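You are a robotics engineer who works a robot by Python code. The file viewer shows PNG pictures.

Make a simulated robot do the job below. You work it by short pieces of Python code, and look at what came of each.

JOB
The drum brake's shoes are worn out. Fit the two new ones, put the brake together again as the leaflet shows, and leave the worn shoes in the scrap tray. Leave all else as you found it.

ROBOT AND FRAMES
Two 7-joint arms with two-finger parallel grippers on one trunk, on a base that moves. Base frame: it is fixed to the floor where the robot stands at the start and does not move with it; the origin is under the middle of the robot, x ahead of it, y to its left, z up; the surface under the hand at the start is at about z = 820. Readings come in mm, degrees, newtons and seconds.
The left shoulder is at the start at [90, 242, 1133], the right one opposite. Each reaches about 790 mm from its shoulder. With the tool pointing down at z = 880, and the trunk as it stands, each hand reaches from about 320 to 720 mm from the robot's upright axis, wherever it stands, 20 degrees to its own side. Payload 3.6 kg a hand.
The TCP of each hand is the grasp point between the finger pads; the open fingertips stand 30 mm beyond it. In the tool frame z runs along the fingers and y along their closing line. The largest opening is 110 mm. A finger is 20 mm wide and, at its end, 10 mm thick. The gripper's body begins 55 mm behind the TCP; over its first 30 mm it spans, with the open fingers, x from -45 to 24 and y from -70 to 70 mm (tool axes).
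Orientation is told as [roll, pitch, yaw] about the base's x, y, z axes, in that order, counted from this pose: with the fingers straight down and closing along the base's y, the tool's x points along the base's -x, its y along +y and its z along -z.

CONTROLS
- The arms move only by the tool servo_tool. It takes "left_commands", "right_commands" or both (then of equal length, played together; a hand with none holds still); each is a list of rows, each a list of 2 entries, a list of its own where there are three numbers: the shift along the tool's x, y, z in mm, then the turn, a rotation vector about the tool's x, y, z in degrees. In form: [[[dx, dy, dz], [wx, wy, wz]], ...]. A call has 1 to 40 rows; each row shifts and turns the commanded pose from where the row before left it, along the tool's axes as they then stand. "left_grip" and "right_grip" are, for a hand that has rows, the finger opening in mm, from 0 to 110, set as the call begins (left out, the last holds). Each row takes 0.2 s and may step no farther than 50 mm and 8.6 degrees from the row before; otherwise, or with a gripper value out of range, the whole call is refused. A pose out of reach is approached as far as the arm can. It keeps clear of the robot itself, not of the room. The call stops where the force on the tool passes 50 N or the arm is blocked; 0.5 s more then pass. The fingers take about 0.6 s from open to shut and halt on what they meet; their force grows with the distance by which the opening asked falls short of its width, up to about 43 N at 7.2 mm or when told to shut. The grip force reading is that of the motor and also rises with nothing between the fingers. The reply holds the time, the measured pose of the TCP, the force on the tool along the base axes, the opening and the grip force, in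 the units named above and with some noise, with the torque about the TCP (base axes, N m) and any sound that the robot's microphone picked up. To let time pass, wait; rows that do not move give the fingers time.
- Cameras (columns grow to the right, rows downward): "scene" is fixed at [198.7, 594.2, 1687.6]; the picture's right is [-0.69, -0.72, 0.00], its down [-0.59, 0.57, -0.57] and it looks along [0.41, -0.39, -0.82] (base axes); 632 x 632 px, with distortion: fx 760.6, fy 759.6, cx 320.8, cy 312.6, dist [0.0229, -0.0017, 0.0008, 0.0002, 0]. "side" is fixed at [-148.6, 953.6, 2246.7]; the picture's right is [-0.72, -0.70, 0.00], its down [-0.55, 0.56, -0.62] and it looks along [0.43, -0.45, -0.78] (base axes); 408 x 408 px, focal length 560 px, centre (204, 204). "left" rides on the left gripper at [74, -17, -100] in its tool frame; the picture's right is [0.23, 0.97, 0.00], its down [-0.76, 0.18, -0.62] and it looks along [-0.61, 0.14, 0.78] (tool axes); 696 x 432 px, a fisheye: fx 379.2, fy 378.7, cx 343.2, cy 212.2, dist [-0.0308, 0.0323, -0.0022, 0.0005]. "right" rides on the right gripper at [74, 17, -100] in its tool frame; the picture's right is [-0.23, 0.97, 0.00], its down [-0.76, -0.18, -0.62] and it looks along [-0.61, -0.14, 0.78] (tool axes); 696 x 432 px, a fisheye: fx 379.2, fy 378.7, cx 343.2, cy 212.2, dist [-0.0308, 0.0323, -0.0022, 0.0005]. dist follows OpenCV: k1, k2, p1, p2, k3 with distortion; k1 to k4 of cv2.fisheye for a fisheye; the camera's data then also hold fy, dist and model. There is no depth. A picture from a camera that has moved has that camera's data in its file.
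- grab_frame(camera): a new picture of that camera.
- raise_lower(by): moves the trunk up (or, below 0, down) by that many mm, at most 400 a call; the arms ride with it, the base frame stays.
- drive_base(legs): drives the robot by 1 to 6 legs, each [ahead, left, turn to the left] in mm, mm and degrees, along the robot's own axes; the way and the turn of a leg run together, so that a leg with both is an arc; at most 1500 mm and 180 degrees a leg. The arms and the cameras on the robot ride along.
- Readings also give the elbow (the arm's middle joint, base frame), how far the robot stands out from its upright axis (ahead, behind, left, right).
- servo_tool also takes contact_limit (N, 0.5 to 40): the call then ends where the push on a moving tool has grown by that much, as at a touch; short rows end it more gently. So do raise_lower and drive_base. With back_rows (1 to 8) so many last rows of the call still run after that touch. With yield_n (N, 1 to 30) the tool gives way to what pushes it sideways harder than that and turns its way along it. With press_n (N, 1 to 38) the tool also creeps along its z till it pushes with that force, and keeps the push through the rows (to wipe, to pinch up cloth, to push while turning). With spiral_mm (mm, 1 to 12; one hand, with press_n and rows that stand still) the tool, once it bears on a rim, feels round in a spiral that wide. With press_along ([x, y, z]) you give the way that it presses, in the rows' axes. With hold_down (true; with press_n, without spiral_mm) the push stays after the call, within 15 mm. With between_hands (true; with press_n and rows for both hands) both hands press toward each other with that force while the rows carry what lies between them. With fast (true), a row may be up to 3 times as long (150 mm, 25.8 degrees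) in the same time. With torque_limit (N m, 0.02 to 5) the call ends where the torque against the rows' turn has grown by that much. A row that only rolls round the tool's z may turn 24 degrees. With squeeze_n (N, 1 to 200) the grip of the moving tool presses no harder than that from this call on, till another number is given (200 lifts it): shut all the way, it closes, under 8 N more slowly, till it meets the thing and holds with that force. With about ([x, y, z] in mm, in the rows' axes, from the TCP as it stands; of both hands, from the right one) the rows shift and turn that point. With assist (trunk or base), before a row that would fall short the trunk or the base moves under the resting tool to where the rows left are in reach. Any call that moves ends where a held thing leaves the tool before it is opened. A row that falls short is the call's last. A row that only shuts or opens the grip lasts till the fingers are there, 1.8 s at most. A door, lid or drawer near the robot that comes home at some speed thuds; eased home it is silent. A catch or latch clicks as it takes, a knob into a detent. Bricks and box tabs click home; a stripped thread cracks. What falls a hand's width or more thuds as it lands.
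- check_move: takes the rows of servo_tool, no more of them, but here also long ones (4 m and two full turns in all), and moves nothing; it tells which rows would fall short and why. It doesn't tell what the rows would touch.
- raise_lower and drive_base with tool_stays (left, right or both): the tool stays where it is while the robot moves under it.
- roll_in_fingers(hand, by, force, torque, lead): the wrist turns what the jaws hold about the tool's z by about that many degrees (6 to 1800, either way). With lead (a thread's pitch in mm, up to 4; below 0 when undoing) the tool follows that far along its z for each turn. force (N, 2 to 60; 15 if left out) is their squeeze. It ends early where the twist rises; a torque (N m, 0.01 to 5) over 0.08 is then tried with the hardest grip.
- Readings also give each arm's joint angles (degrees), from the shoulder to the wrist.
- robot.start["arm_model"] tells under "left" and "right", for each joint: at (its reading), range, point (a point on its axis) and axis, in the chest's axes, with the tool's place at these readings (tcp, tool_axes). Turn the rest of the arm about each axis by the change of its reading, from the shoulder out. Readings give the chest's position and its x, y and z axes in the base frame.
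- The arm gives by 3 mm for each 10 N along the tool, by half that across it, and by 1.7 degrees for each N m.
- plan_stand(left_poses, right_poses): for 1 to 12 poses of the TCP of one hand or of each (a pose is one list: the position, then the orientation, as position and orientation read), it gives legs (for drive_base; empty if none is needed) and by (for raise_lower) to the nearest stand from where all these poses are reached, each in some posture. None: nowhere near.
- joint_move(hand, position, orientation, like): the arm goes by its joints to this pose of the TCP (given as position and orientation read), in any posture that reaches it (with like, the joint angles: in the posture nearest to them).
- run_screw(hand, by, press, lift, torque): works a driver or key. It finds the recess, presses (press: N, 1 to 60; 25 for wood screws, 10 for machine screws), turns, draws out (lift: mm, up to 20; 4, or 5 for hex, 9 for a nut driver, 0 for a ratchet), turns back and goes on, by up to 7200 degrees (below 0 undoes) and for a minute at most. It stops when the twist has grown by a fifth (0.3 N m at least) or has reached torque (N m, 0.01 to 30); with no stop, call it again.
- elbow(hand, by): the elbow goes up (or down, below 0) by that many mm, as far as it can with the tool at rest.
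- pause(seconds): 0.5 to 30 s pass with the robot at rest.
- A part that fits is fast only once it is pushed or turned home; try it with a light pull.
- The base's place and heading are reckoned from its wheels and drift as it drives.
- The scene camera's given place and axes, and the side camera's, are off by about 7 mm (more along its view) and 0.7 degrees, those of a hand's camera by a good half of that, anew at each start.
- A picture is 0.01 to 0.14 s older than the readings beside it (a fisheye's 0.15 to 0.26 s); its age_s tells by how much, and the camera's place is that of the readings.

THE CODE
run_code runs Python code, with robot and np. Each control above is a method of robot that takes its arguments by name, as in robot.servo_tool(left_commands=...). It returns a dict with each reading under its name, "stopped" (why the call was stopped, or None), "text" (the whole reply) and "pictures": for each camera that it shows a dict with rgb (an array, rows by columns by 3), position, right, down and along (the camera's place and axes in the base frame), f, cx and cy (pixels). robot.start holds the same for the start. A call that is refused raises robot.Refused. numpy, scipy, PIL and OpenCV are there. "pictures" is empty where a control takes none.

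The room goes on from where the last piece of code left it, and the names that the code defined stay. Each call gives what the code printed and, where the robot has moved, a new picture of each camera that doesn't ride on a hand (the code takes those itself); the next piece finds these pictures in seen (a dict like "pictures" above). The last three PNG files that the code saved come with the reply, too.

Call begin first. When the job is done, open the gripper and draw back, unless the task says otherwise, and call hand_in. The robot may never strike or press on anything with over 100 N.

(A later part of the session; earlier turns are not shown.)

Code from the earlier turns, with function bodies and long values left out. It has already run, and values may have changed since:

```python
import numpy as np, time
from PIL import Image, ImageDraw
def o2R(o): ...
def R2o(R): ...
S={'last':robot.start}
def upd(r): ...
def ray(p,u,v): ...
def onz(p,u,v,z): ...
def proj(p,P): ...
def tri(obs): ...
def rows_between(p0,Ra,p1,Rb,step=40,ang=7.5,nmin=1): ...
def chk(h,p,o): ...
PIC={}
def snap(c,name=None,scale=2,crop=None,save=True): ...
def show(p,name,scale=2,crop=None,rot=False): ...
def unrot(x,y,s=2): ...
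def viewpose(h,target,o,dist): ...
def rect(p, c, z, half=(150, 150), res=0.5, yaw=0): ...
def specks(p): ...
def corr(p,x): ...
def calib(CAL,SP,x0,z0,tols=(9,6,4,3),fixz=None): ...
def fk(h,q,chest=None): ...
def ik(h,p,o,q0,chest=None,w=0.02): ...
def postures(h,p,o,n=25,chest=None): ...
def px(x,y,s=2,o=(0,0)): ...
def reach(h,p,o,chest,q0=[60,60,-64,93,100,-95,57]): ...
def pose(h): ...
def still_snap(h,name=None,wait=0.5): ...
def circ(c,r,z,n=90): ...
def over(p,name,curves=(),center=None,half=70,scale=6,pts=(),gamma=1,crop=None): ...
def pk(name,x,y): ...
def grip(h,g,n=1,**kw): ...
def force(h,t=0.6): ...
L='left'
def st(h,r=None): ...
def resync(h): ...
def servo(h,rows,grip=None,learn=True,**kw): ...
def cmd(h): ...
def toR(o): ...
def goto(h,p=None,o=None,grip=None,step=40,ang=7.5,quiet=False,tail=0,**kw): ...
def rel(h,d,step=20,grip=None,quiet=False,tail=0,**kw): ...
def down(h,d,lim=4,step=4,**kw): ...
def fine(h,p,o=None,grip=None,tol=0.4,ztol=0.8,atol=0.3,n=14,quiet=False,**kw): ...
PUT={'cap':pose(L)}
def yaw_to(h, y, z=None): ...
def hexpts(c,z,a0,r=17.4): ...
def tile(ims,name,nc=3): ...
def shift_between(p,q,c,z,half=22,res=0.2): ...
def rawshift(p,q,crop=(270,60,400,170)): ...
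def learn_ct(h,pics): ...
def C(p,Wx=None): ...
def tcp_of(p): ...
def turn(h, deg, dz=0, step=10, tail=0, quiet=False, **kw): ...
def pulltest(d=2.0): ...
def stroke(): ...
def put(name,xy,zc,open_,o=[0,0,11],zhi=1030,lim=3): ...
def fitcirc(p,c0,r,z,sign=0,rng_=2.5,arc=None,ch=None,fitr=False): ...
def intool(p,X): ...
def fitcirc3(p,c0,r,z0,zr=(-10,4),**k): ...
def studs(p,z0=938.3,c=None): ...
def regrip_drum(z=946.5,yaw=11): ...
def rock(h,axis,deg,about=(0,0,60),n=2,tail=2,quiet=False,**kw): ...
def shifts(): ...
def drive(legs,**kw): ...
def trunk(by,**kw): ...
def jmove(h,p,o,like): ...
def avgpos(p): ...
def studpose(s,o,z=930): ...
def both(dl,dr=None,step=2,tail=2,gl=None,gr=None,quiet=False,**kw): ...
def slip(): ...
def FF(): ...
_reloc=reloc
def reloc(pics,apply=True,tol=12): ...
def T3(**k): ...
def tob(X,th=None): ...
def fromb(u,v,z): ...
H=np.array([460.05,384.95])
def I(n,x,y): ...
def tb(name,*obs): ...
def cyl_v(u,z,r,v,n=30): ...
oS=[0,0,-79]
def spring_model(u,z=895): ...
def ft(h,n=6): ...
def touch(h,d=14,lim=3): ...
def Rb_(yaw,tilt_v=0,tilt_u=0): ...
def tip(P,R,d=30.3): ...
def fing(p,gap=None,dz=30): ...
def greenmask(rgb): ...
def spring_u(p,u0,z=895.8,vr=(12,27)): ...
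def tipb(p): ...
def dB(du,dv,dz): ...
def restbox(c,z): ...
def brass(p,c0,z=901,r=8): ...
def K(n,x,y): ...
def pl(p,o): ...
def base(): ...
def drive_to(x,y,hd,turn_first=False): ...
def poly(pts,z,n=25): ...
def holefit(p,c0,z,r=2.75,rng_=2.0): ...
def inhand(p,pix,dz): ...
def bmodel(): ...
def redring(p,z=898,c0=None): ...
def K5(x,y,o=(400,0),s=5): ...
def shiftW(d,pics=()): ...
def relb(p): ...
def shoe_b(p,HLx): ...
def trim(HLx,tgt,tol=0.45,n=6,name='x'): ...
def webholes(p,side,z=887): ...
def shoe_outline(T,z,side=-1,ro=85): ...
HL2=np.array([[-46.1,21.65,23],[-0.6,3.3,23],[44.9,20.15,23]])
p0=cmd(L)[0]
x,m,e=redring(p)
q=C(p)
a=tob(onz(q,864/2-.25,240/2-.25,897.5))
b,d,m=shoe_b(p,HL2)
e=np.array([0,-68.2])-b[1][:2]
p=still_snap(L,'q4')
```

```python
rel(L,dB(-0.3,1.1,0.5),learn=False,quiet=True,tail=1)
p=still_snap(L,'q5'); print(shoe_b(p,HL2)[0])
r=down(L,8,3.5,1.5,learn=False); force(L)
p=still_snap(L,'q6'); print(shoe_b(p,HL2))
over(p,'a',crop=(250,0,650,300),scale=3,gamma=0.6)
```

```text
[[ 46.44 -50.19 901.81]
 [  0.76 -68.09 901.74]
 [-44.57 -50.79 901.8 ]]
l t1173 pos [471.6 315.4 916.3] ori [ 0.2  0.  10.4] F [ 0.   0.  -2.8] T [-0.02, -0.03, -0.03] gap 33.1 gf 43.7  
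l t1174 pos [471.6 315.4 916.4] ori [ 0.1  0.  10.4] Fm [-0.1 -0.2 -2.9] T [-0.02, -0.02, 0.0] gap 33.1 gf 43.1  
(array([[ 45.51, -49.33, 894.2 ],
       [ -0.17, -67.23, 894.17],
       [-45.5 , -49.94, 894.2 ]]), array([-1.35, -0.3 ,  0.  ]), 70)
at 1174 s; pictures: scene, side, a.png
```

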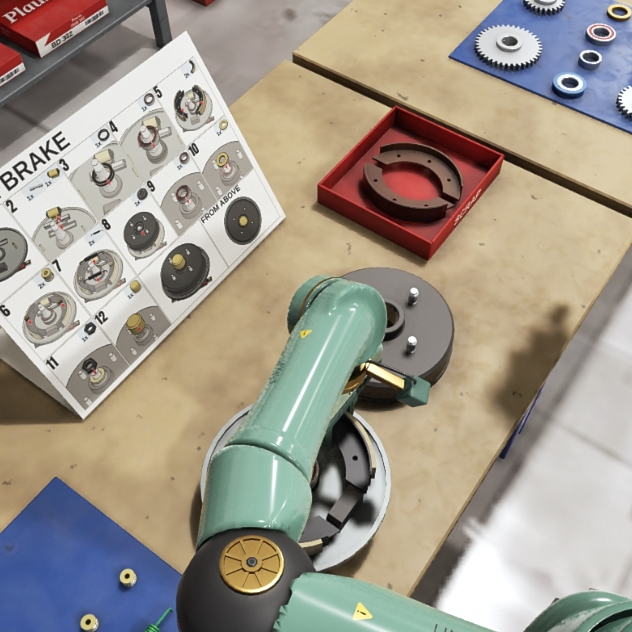

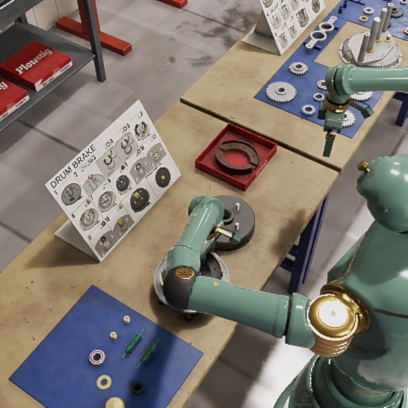

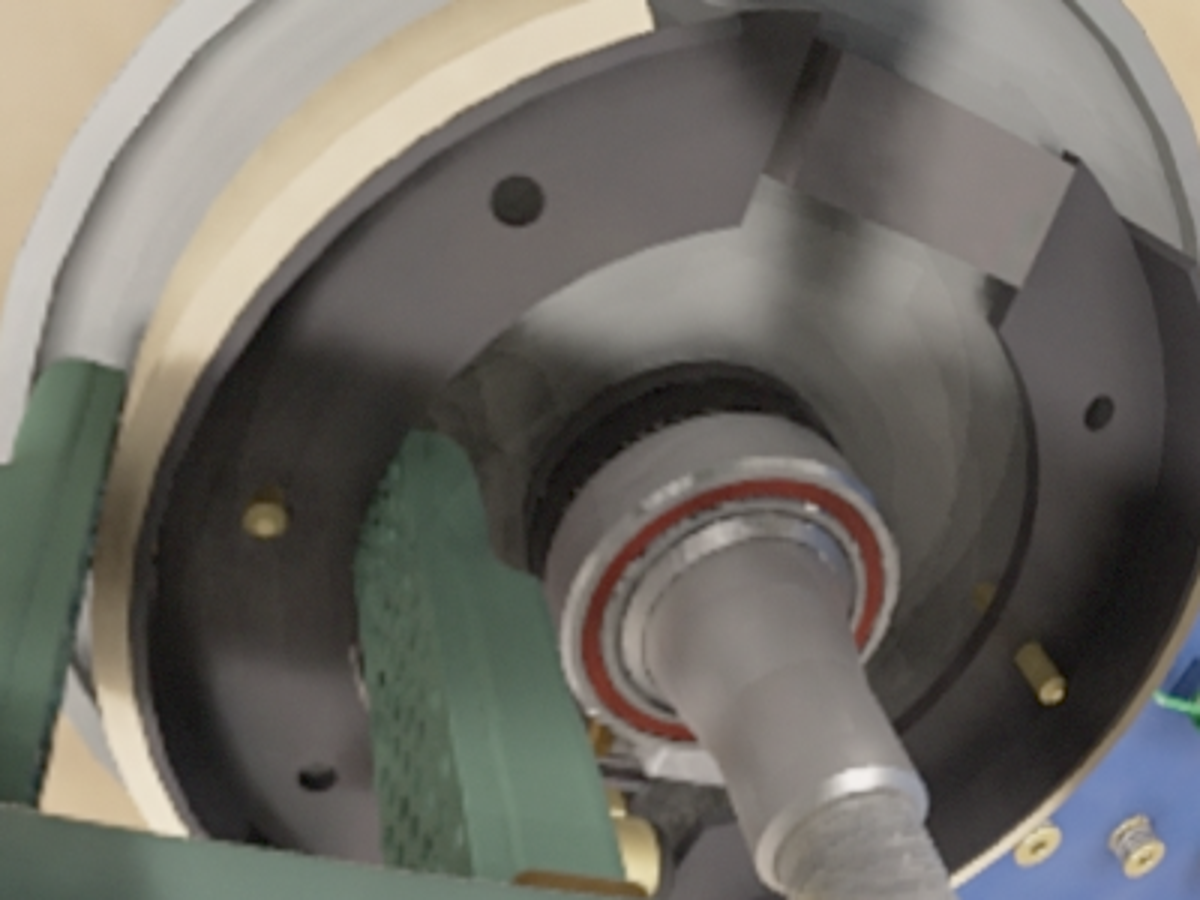

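```python
rel(L,dB(0,-0.5,0),learn=False,quiet=True)
r=down(L,10,5,1.5,learn=False); force(L)
p=still_snap(L,'q7'); b=shoe_b(p,HL2)[0]; print(b)
if b[1,2]<888.5:
    rel(L,[0,0,-0.5],learn=False,quiet=True,tail=1); force(L)
    grip(L,43,n=3); rel(L,[0,0,30],step=6,learn=False,quiet=True,contact_limit=4)
    p=still_snap(L,'q8'); print(webholes(p,1),webholes(p,-1))
    rel(L,[0,0,70],quiet=True)
    goto(L,fromb(0,-10,1010),[0,0,-79],tail=1); p=still_snap(L,'q9'); print(relb(p),webholes(p,1),webholes(p,-1))
show(p,'a')
```

```text
l t1178 pos [471.  315.2 909.2] ori [ 0.2  0.  10.6] F [ 1.1 -0.4 -0.4] T [-0.05, -0.02, 0.02] gap 33.1 gf 42.7 STOP: stopped in row 7 (left hand): the force on the tool changed by as much as was asked; the c 
l t1178 pos [471.  315.2 909.2] ori [ 0.2  0.  10.6] Fm [-0.  -0.1 -1.2] T [-0.03, -0.04, 0.0] gap 33.1 gf 42.8  
[[ 45.94 -48.9  886.76]
 [  0.32 -66.96 886.69]
 [-45.07 -49.82 886.75]]
l t1180 pos [472.6 314.1 910.5] ori [ 0.3  0.  10.6] Fm [-0.   0.4 -1.1] T [-0.01, -0.01, 0.03] gap 33.1 gf 43.0  
l t1181 pos [472.2 313.8 910.4] ori [ 0.3  0.1 10.6] Fm [-0.1 -0.1 -0.2] T [-0.04, -0.01, 0.01] gap 43.1 gf 0.1  
[[ 48.02  46.17 887.  ]
 [-44.96  52.23 887.  ]] [[ 45.48 -49.26 887.  ]
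 [-45.4  -50.23 887.  ]]
l t1187 pos [ 459.8  374.1 1011.2] ori [  0.    0.2 -79.2] F [-0.4 -0.2 -0.2] T [0.0, 0.02, 0.01] gap 43.1 gf 0.0  
(array([  -1.62,  -10.93, 1011.39]), array([-1.11,  1.17,  0.  ]), 66) [[ 45.62  50.99 887.  ]
 [-44.04  50.78 887.  ]] [[ 44.45 -50.3  887.  ]
 [-44.69 -49.32 887.  ]]
at 1187 s; pictures: scene, side, a.png
```

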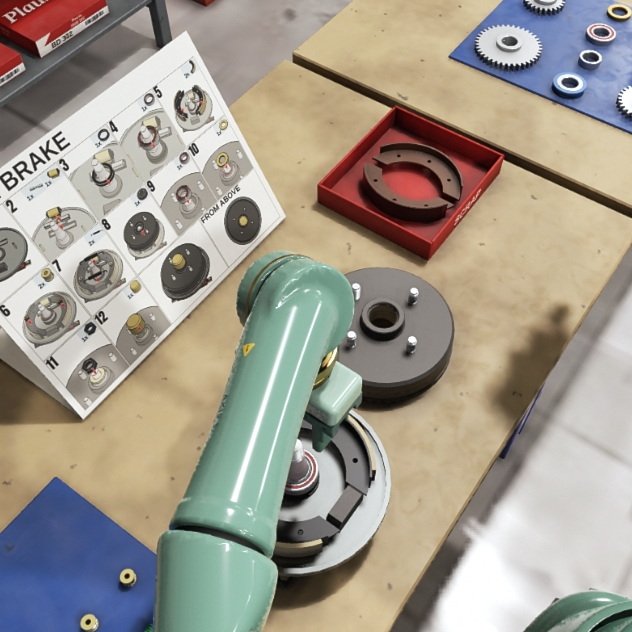

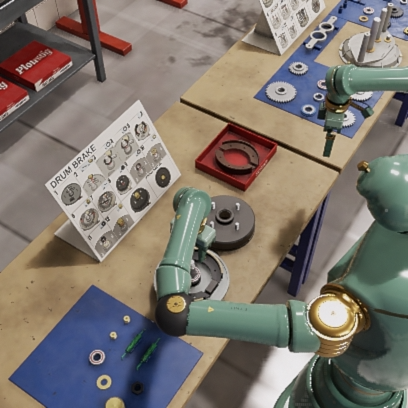

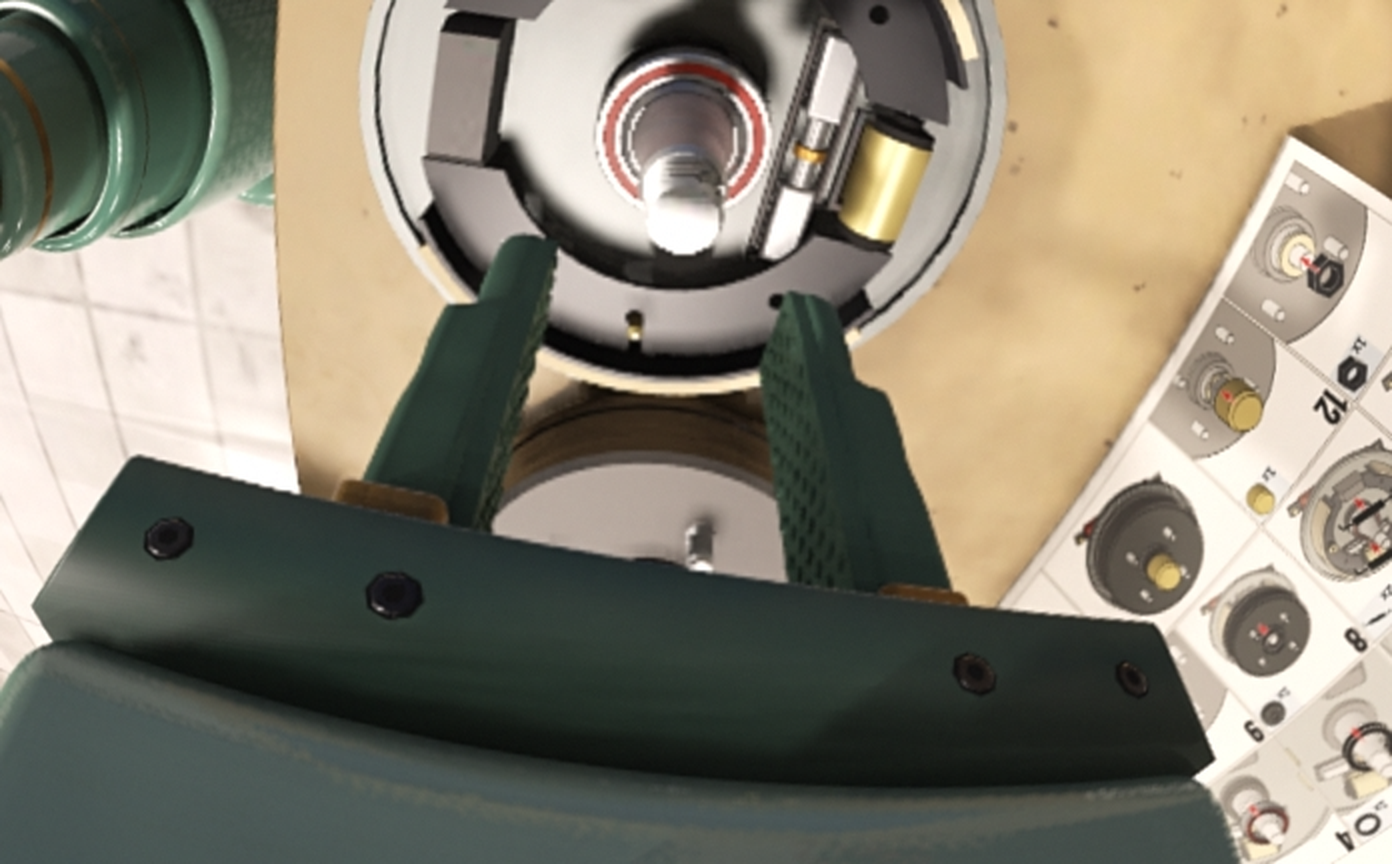

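```python
goto(L,fromb(0,55,1010),[0,0,-79],grip=100,tail=1,quiet=True); pa=still_snap(L,'u0')
goto(L,fromb(90,20,1000),[0,0,-79],tail=1,quiet=True); pb=still_snap(L,'u1')
goto(L,fromb(130,-60,980),[0,0,-79],tail=1,quiet=True); pc=still_snap(L,'u2')
goto(L,fromb(120,120,980),[0,0,-79],tail=1,quiet=True); pd=still_snap(L,'u3')
w=_reloc([pa,pb,pc,pd,PIC['q9']],apply=False)
for p in (pa,pb): print(relb(p))
im=rect(C(pa),H,887,half=(110,110),res=0.2,yaw=11); Image.fromarray((255*(im/255.)**0.7).astype(np.uint8)).save('a.png')
```

```text
reloc [ 0.8  -2.94 -0.63] at [653.74 453.41] n 44 of 76 rms 0.37
(array([  -1.82,   53.68, 1011.96]), array([-0.6 ,  0.73,  0.  ]), 40)
(array([  88.93,   17.27, 1000.66]), array([-0.01,  1.32,  0.  ]), 57)
at 1195 s; pictures: scene, side, a.png
```

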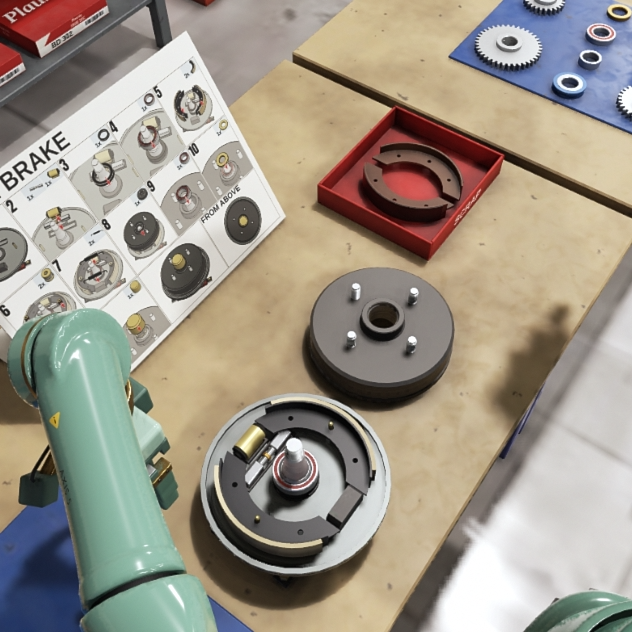

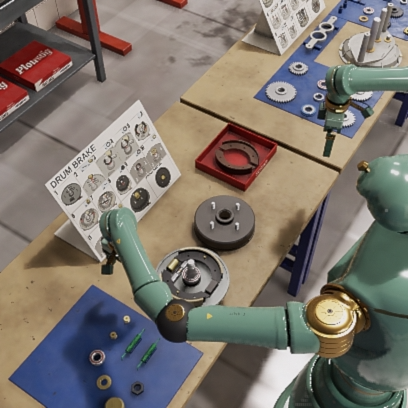

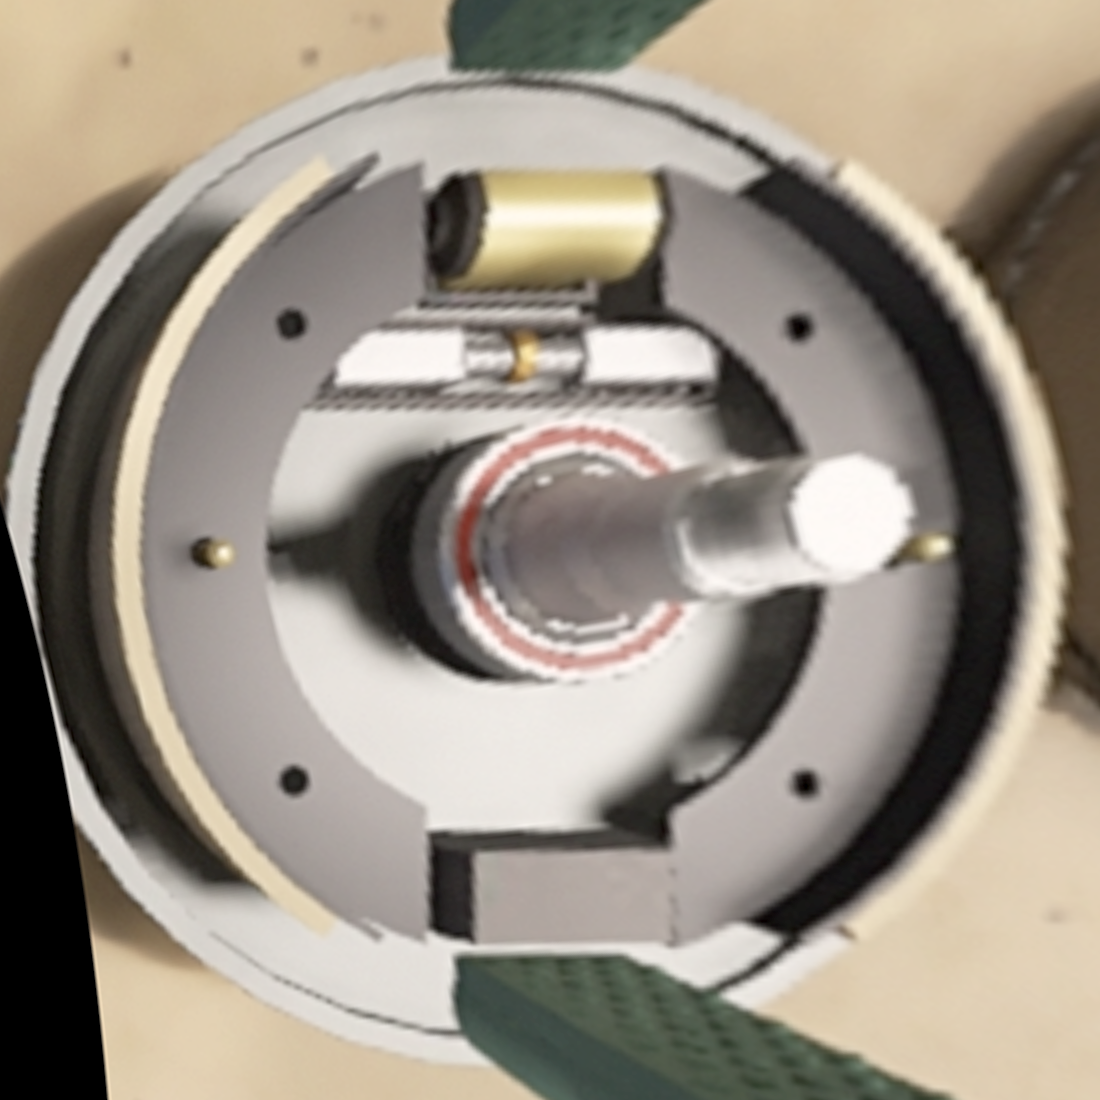

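```python
reloc([pa,pb,pc,pd,PIC['q9']])
for p in (pa,pb): print(relb(p))
print(oS, PUT.keys())
ims=[over(PIC[n],None,crop=(260,90,440,230),scale=3,gamma=0.7) for n in ('h1','h2','h3','h6','hdL_put','hdR_put')]
tile(ims,'b')
for n in ('h1','h2','h3','h5','h6','h7','hdL_put','hdR_put'): print(n,tob(tcp_of(PIC[n])),PIC[n]['gap'])
goto(L,[505,644,1000],oS,grip=25,quiet=True); goto(L,[505,641,900],step=25,tail=1)
p=still_snap(L,'v0'); show(p,'a')
```

```text
reloc [ 0.8  -2.94 -0.63] at [653.74 453.41] n 44 of 76 rms 0.37
(array([  -1.22,   53.71, 1011.96]), array([-0.71, -0.07,  0.  ]), 38)
(array([  89.11,   16.29, 1000.66]), array([-0.09,  0.52,  0.  ]), 57)
[0, 0, -79] dict_keys(['cap', 'nut', 'washer', 'bearing', 'drum', 'sprF', 'sprN', 'hdL', 'hdR'])
h1 [ -0.09  63.98 922.81] 24.6
h2 [  0.06  64.01 922.64] 14.5
h3 [ -1.83  66.26 938.01] 14.5
h5 [  1.73 -65.33 920.89] 25.6
h6 [ -0.85 -64.58 920.22] 14.7
h7 [  1.29 -62.95 936.64] 14.7
hdL_put [ 92.63 242.15 858.66] 14.5
hdR_put [ 92.93 191.03 856.74] 14.7
l t1197 pos [504.5 644.4 901.2] ori [ -0.2   0.3 -79.2] F [-0.3  0.3  0.2] T [0.01, 0.01, -0.03] gap 24.9 gf 0.1
at 1198 s; pictures: scene, side, b.png, a.png
```

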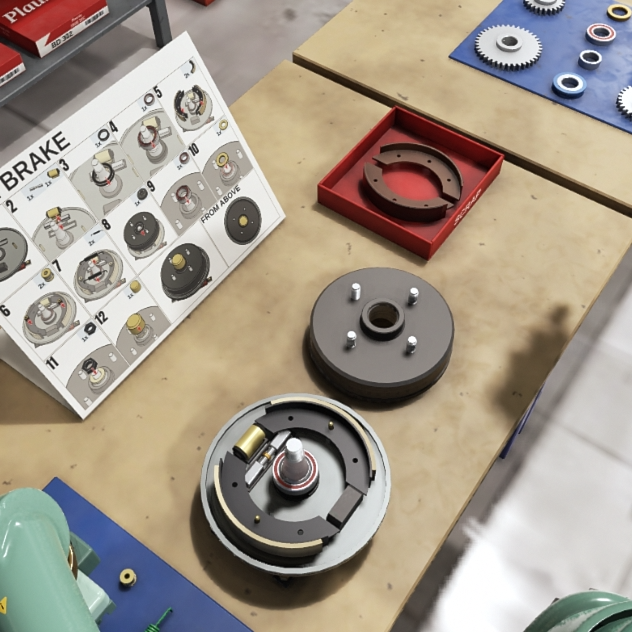

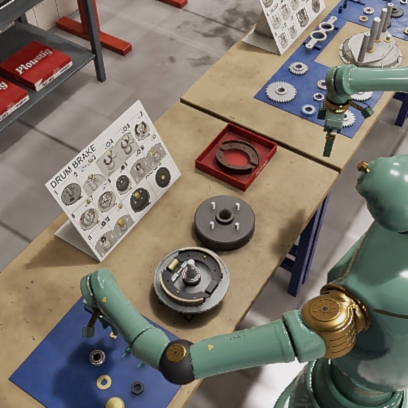

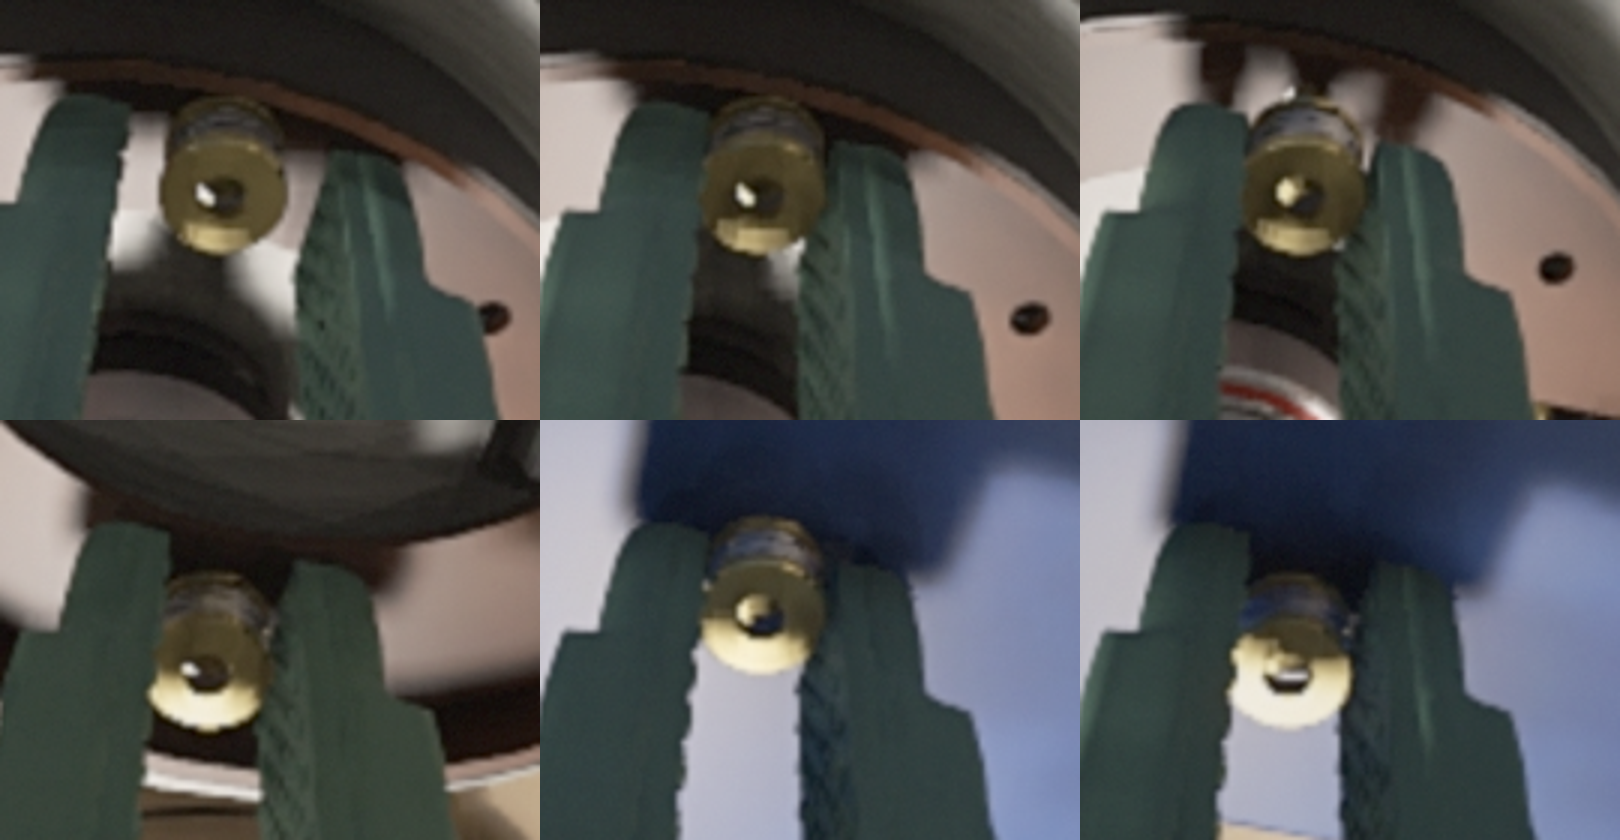

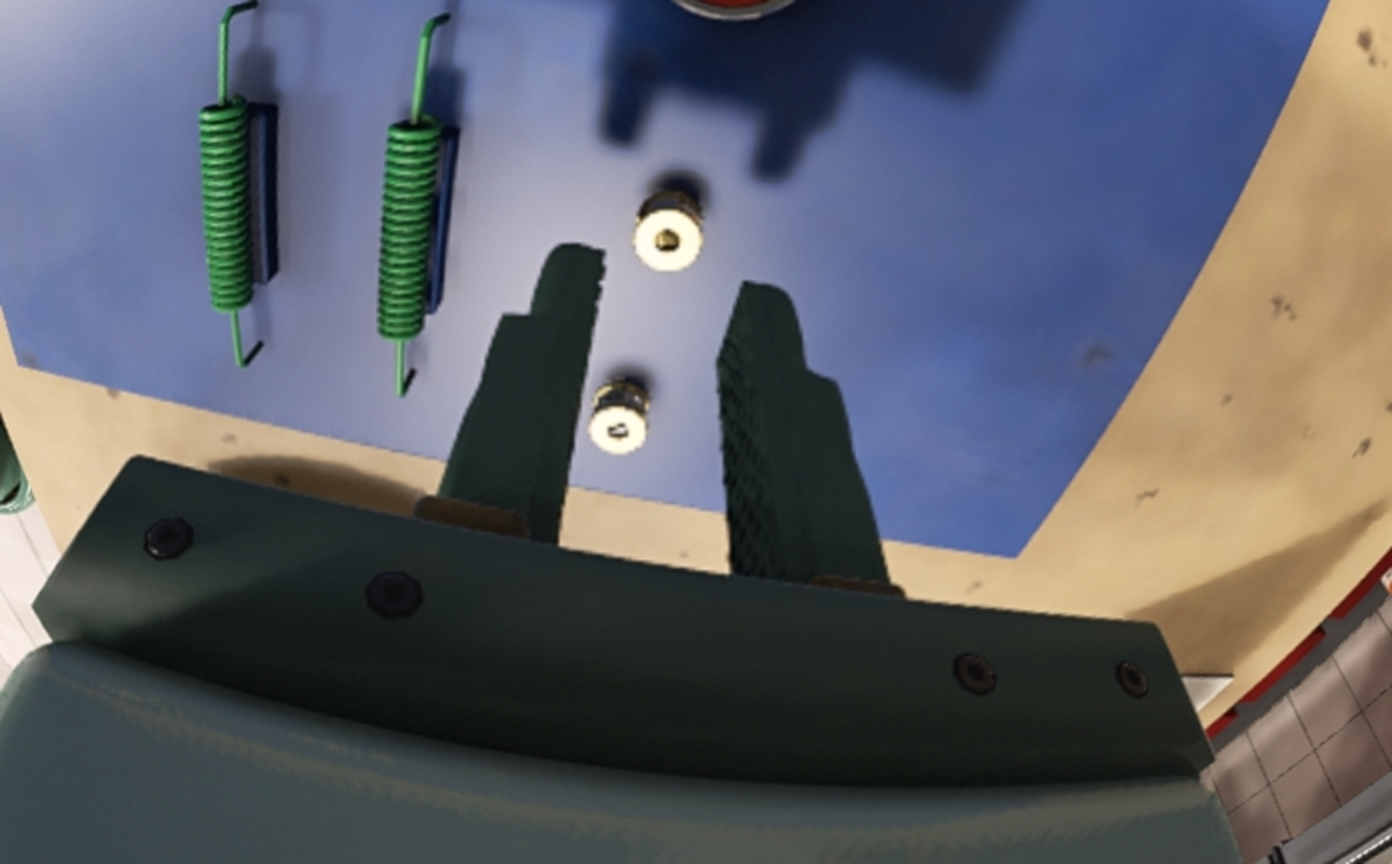

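```python
q=C(p); c0=onz(q,668/2,240/2,838); c1=onz(q,618/2,430/2,838)
cL,s=brass(p,c0[:2],838); cR,s2=brass(p,c1[:2],838); T=tcp_of(p); print(cL,s,cR,s2,T)
d=np.r_[cL,0]-dB(0,4.0,0)-T
rel(L,[d[0],d[1],-25],learn=False,quiet=True,tail=1)
p=still_snap(L,'v1'); c,s=brass(p,cL,838); T=tcp_of(p); d=np.r_[c,0]-dB(0,4.0,0)-T; print(c,s,T,d)
rel(L,[0.7*d[0],0.7*d[1],0],learn=False,quiet=True)
r=down(L,T[2]-858,4,3,learn=False)
p=still_snap(L,'v2'); c,s=brass(p,cL,838); T=tcp_of(p); print('part in tool',p['R'].T@(np.r_[c,838]-T))
over(p,'a',[circ(c,8,838,40)],crop=(260,90,440,230),scale=5,gamma=0.8)
```

```text
[503.98 644.63] 6.718890497690226 [514.56 587.82] 6.2298929473506535 [504.3  643.88 900.63]
[495.78 648.84] 2.2629058391532233 [504.46 639.03 873.93] [  -7.92    5.89 -873.93]
l t1201 pos [498.5 643.4 858.2] ori [ -0.2   0.3 -79.2] F [-0.9 -0.3 -0.7] T [-0.02, 0.01, 0.0] gap 24.9 gf 0.1  
part in tool [ 5.57  3.46 20.65]
at 1202 s; pictures: scene, side, a.png
```

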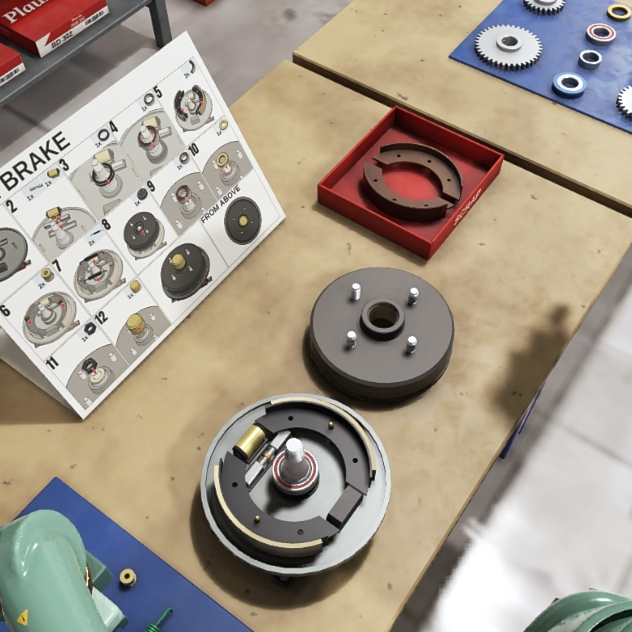

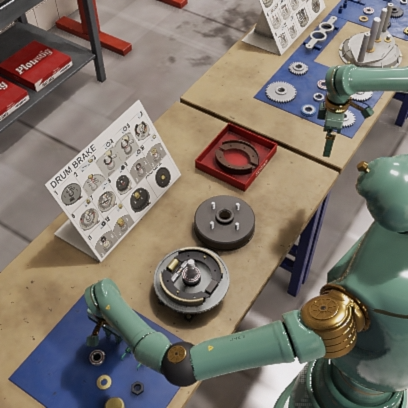

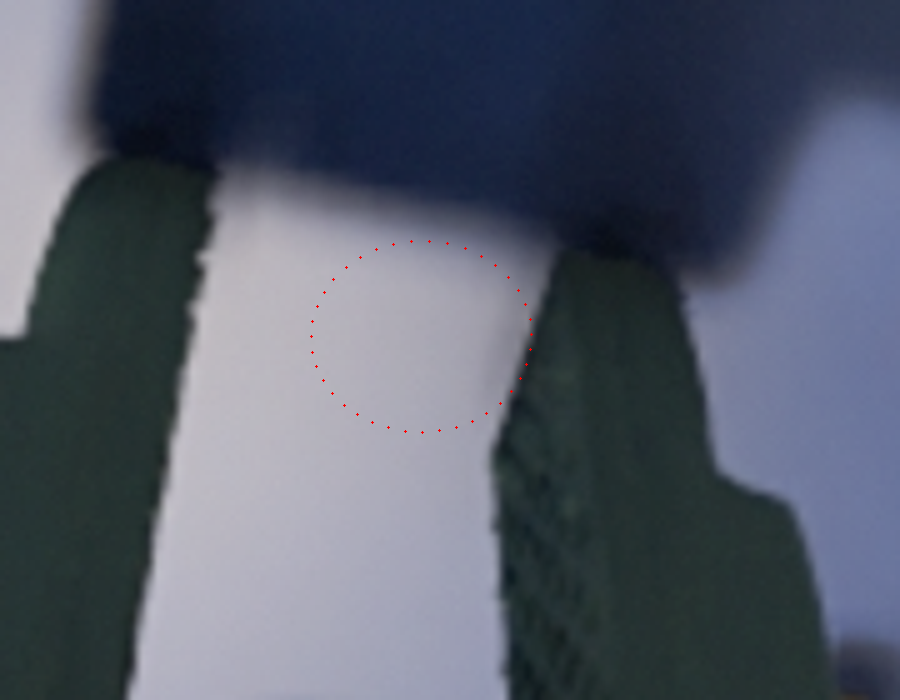

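```python
print(S['last']['text'][-400:])
show(PIC['v2'],'b'); over(PIC['v1'],'c',crop=(260,70,440,230),scale=4)
rel(L,[0,0,90],quiet=True,tail=1); p=still_snap(L,'v3'); show(p,'a')
```

```text
r_gap: 109.9
right_grasp_force: 0.0
right_joint angles: [127.0, 58.6, -101.7, 112.3, 149.2, -119.3, 63.4]
right_elbow: [214.6, -327.4, 1277.2]
trunk travel left (down, up): [-309.0, 454.0]
robot x, y, heading: [-29.9, 160.4, 1.2]
stands out: [594.0, 280.0, 577.0, 563.0]
chest position: [21.4, 161.9, 1195.0]
chest axes: [[0.9898, 0.0217, -0.1408], [-0.0219, 0.9998, -0.0001], [0.1407, 0.0031, 0.99]]
at 1204 s; pictures: scene, side, b.png, c.png, a.png
```

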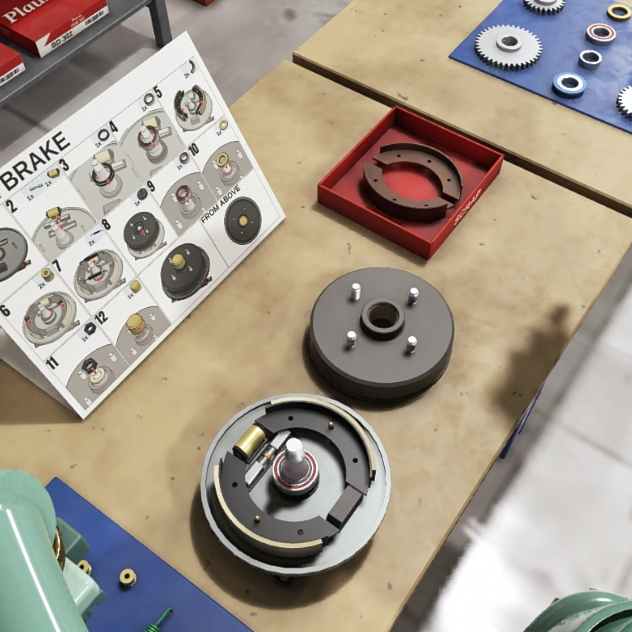

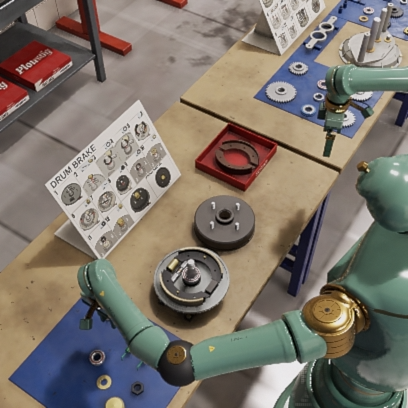

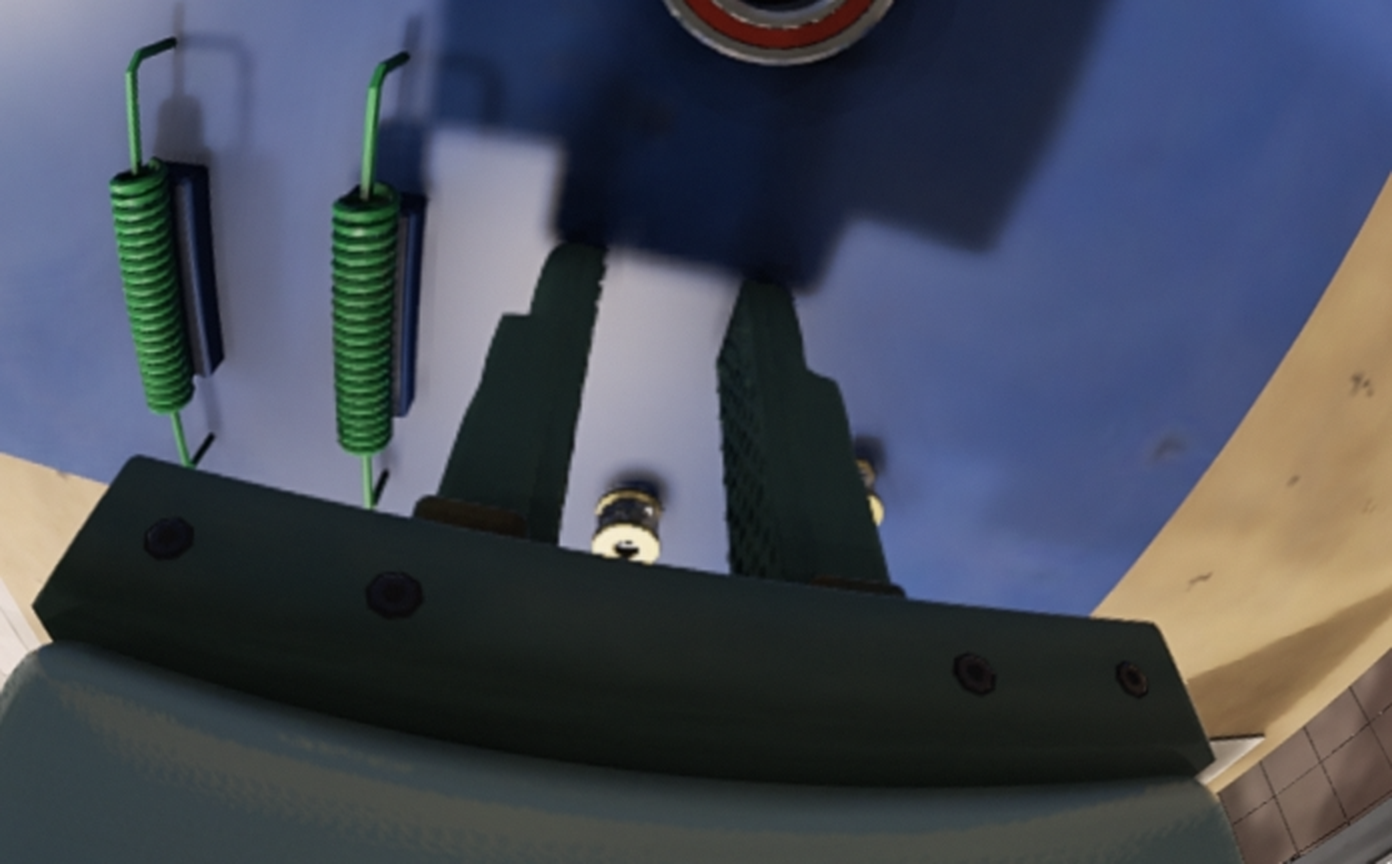

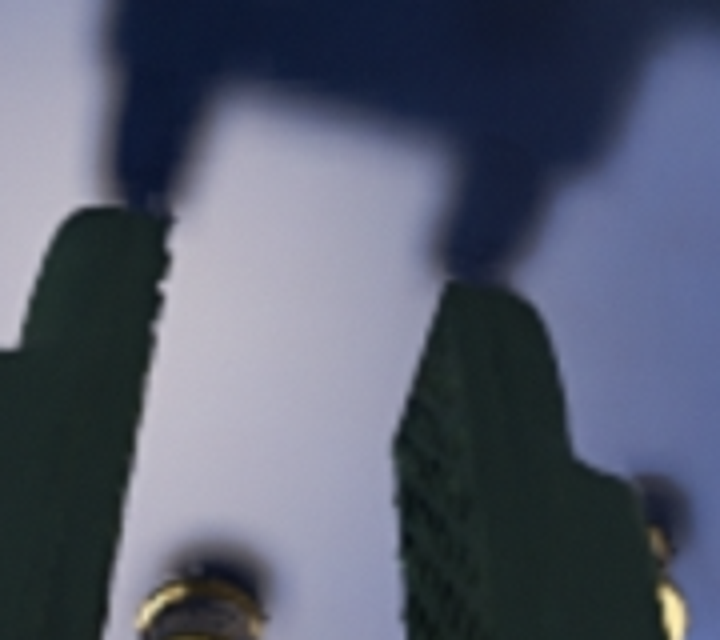

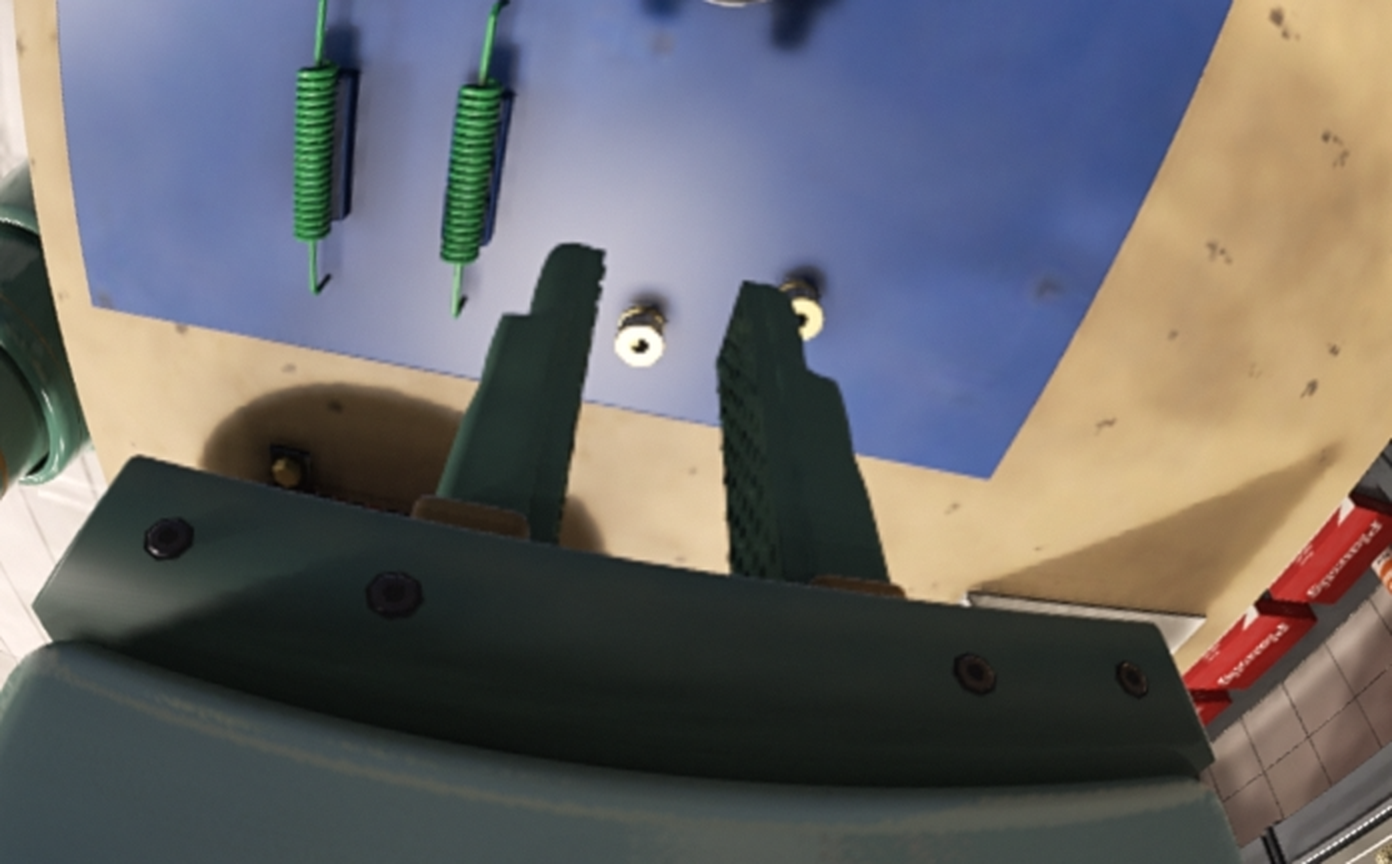

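```python
q=C(p); c0=onz(q,800/2,318/2,838); print(c0)
goto(L,[c0[0]+0.8,c0[1]-4,905],step=20,tail=1)
p=still_snap(L,'v4'); c,s=brass(p,c0[:2],838); print(c,s,tcp_of(p))
over(p,'a',[circ(c,8,838,40)],crop=(200,50,480,250),scale=4)
over(PIC['v0'],'b',crop=(200,50,480,250),scale=4)
```

```text
[557.1  618.35 838.  ]
l t1205 pos [557.1 614.  904.2] ori [ -0.4   0.4 -79.2] F [ 0.3 -0.   0.3] T [0.03, -0.01, -0.01] gap 24.9 gf 0.0  
[556.07 616.93] 6.691445727494236 [556.24 614.33 905.88]
at 1206 s; pictures: scene, side, a.png, b.png
```

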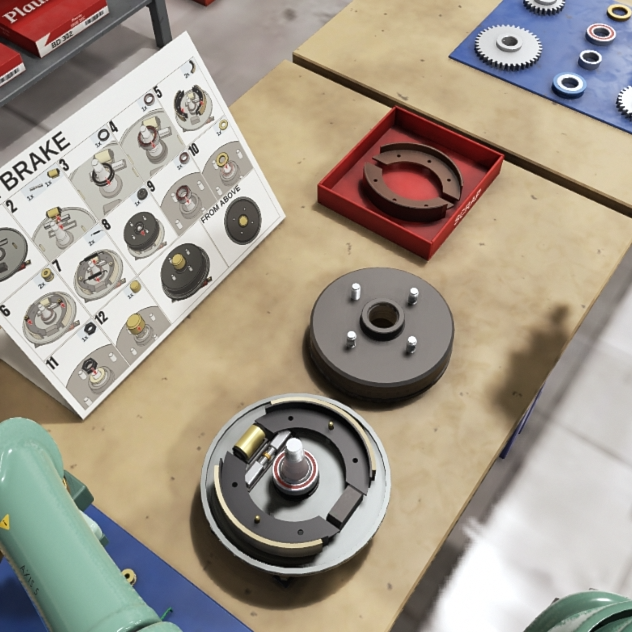

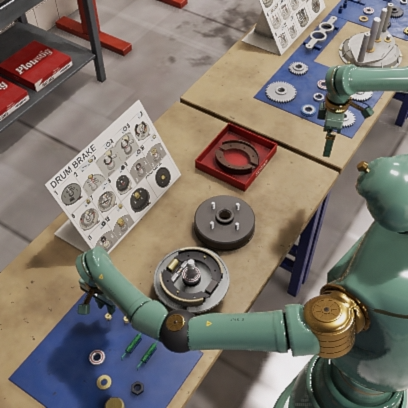

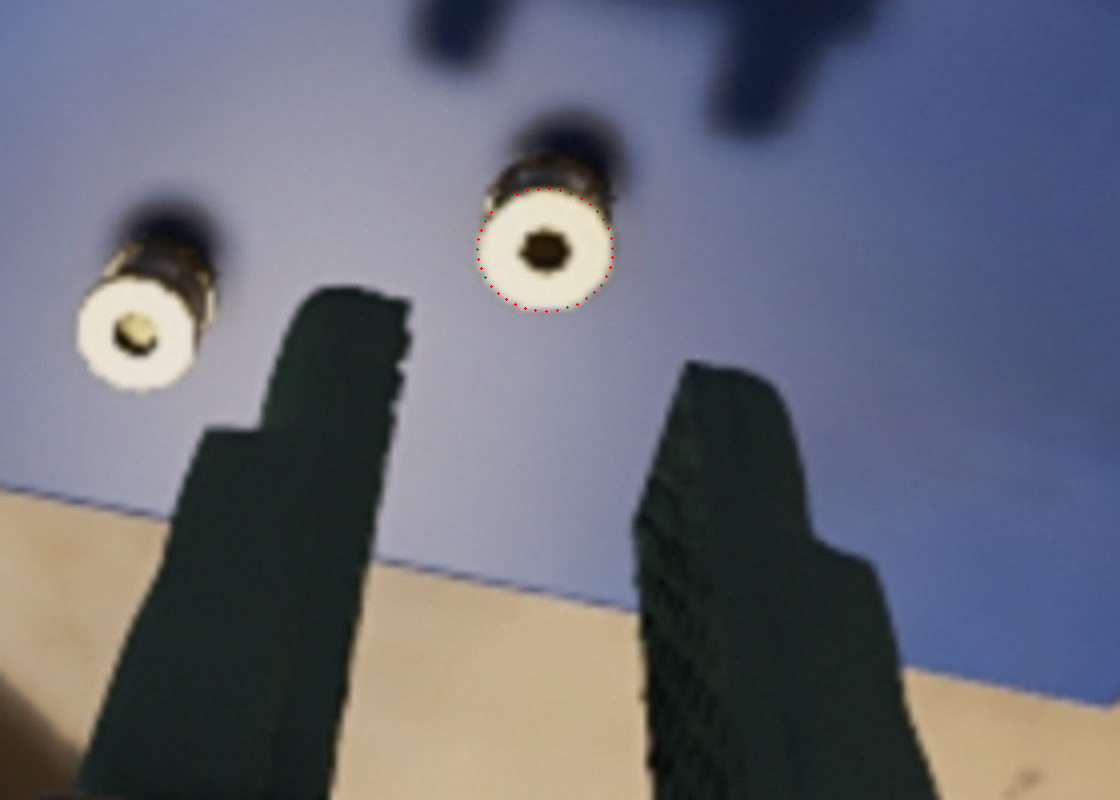

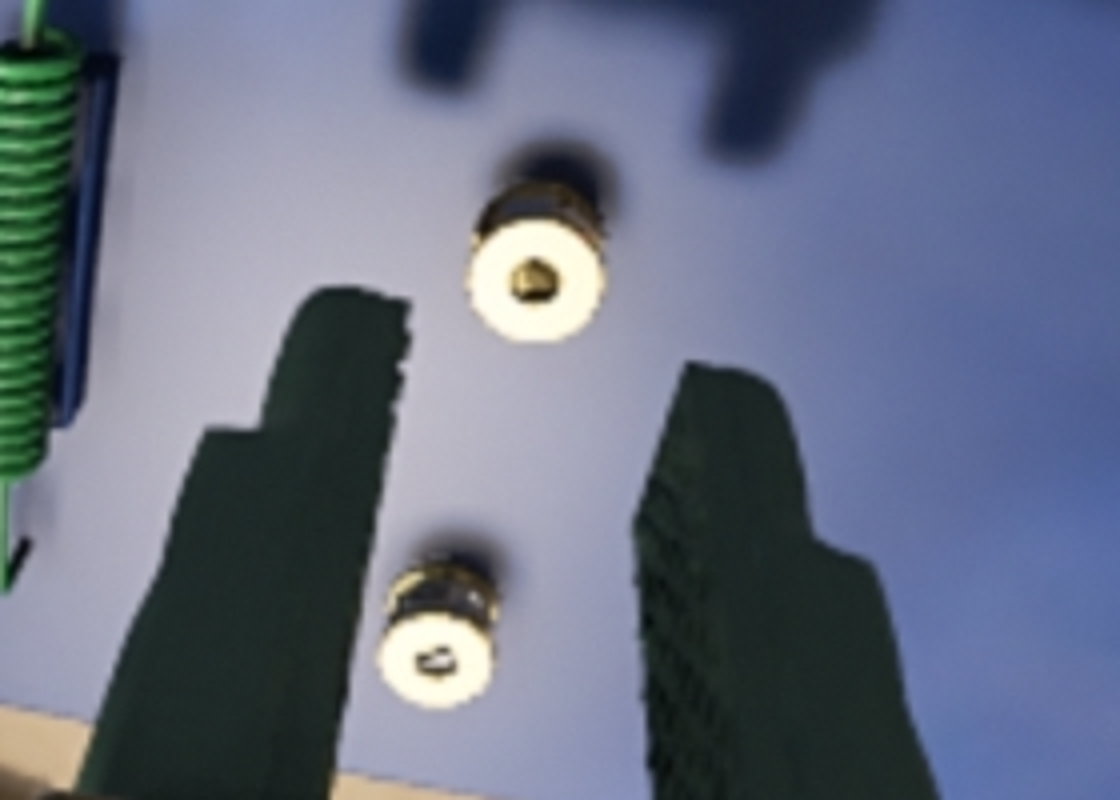

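```python
def pick_hd(c,offv,name,zg=858):
    p=still_snap(L,name+'0'); c,s=brass(p,c,838); T=tcp_of(p); print(c,s)
    if s<4.5: print('not found'); return None
    d=np.r_[c,0]-dB(0,offv,0)-T
    rel(L,[d[0],d[1],876-T[2]],step=8,learn=False,quiet=True,tail=1)
    p=still_snap(L,name+'1'); c2,s=brass(p,c,838); T=tcp_of(p); print(c2,s)
    if s<4.0 or np.linalg.norm(c2-c)>2.5: print('not found'); return None
    d=np.r_[c2,0]-dB(0,offv,0)-T
    rel(L,[0.7*d[0],0.7*d[1],0],learn=False,quiet=True)
    r=down(L,T[2]-zg,4,3,learn=False)
    p=still_snap(L,name+'2'); c3,s=brass(p,c2,838); T=tcp_of(p); l=p['R'].T@(np.r_[c3,838]-T); print('part in tool',l,s)
    return l
l=pick_hd(c,4.0,'va')
p=PIC.get('va2',PIC['va1']); over(p,'a',crop=(260,90,440,230),scale=5,gamma=0.8)
```

```text
[556.33 617.13] 6.848564826469006
[557.13 617.44] 6.938213239340041
l t1210 pos [558.1 612.6 857.8] ori [ -0.1   0.3 -79.2] F [ 0.5  0.7 -0.4] T [-0.02, 0.02, -0.02] gap 24.9 gf 0.1  
part in tool [ 4.93  1.28 20.42] 2.843616938977785
at 1210 s; pictures: scene, side, a.png
```

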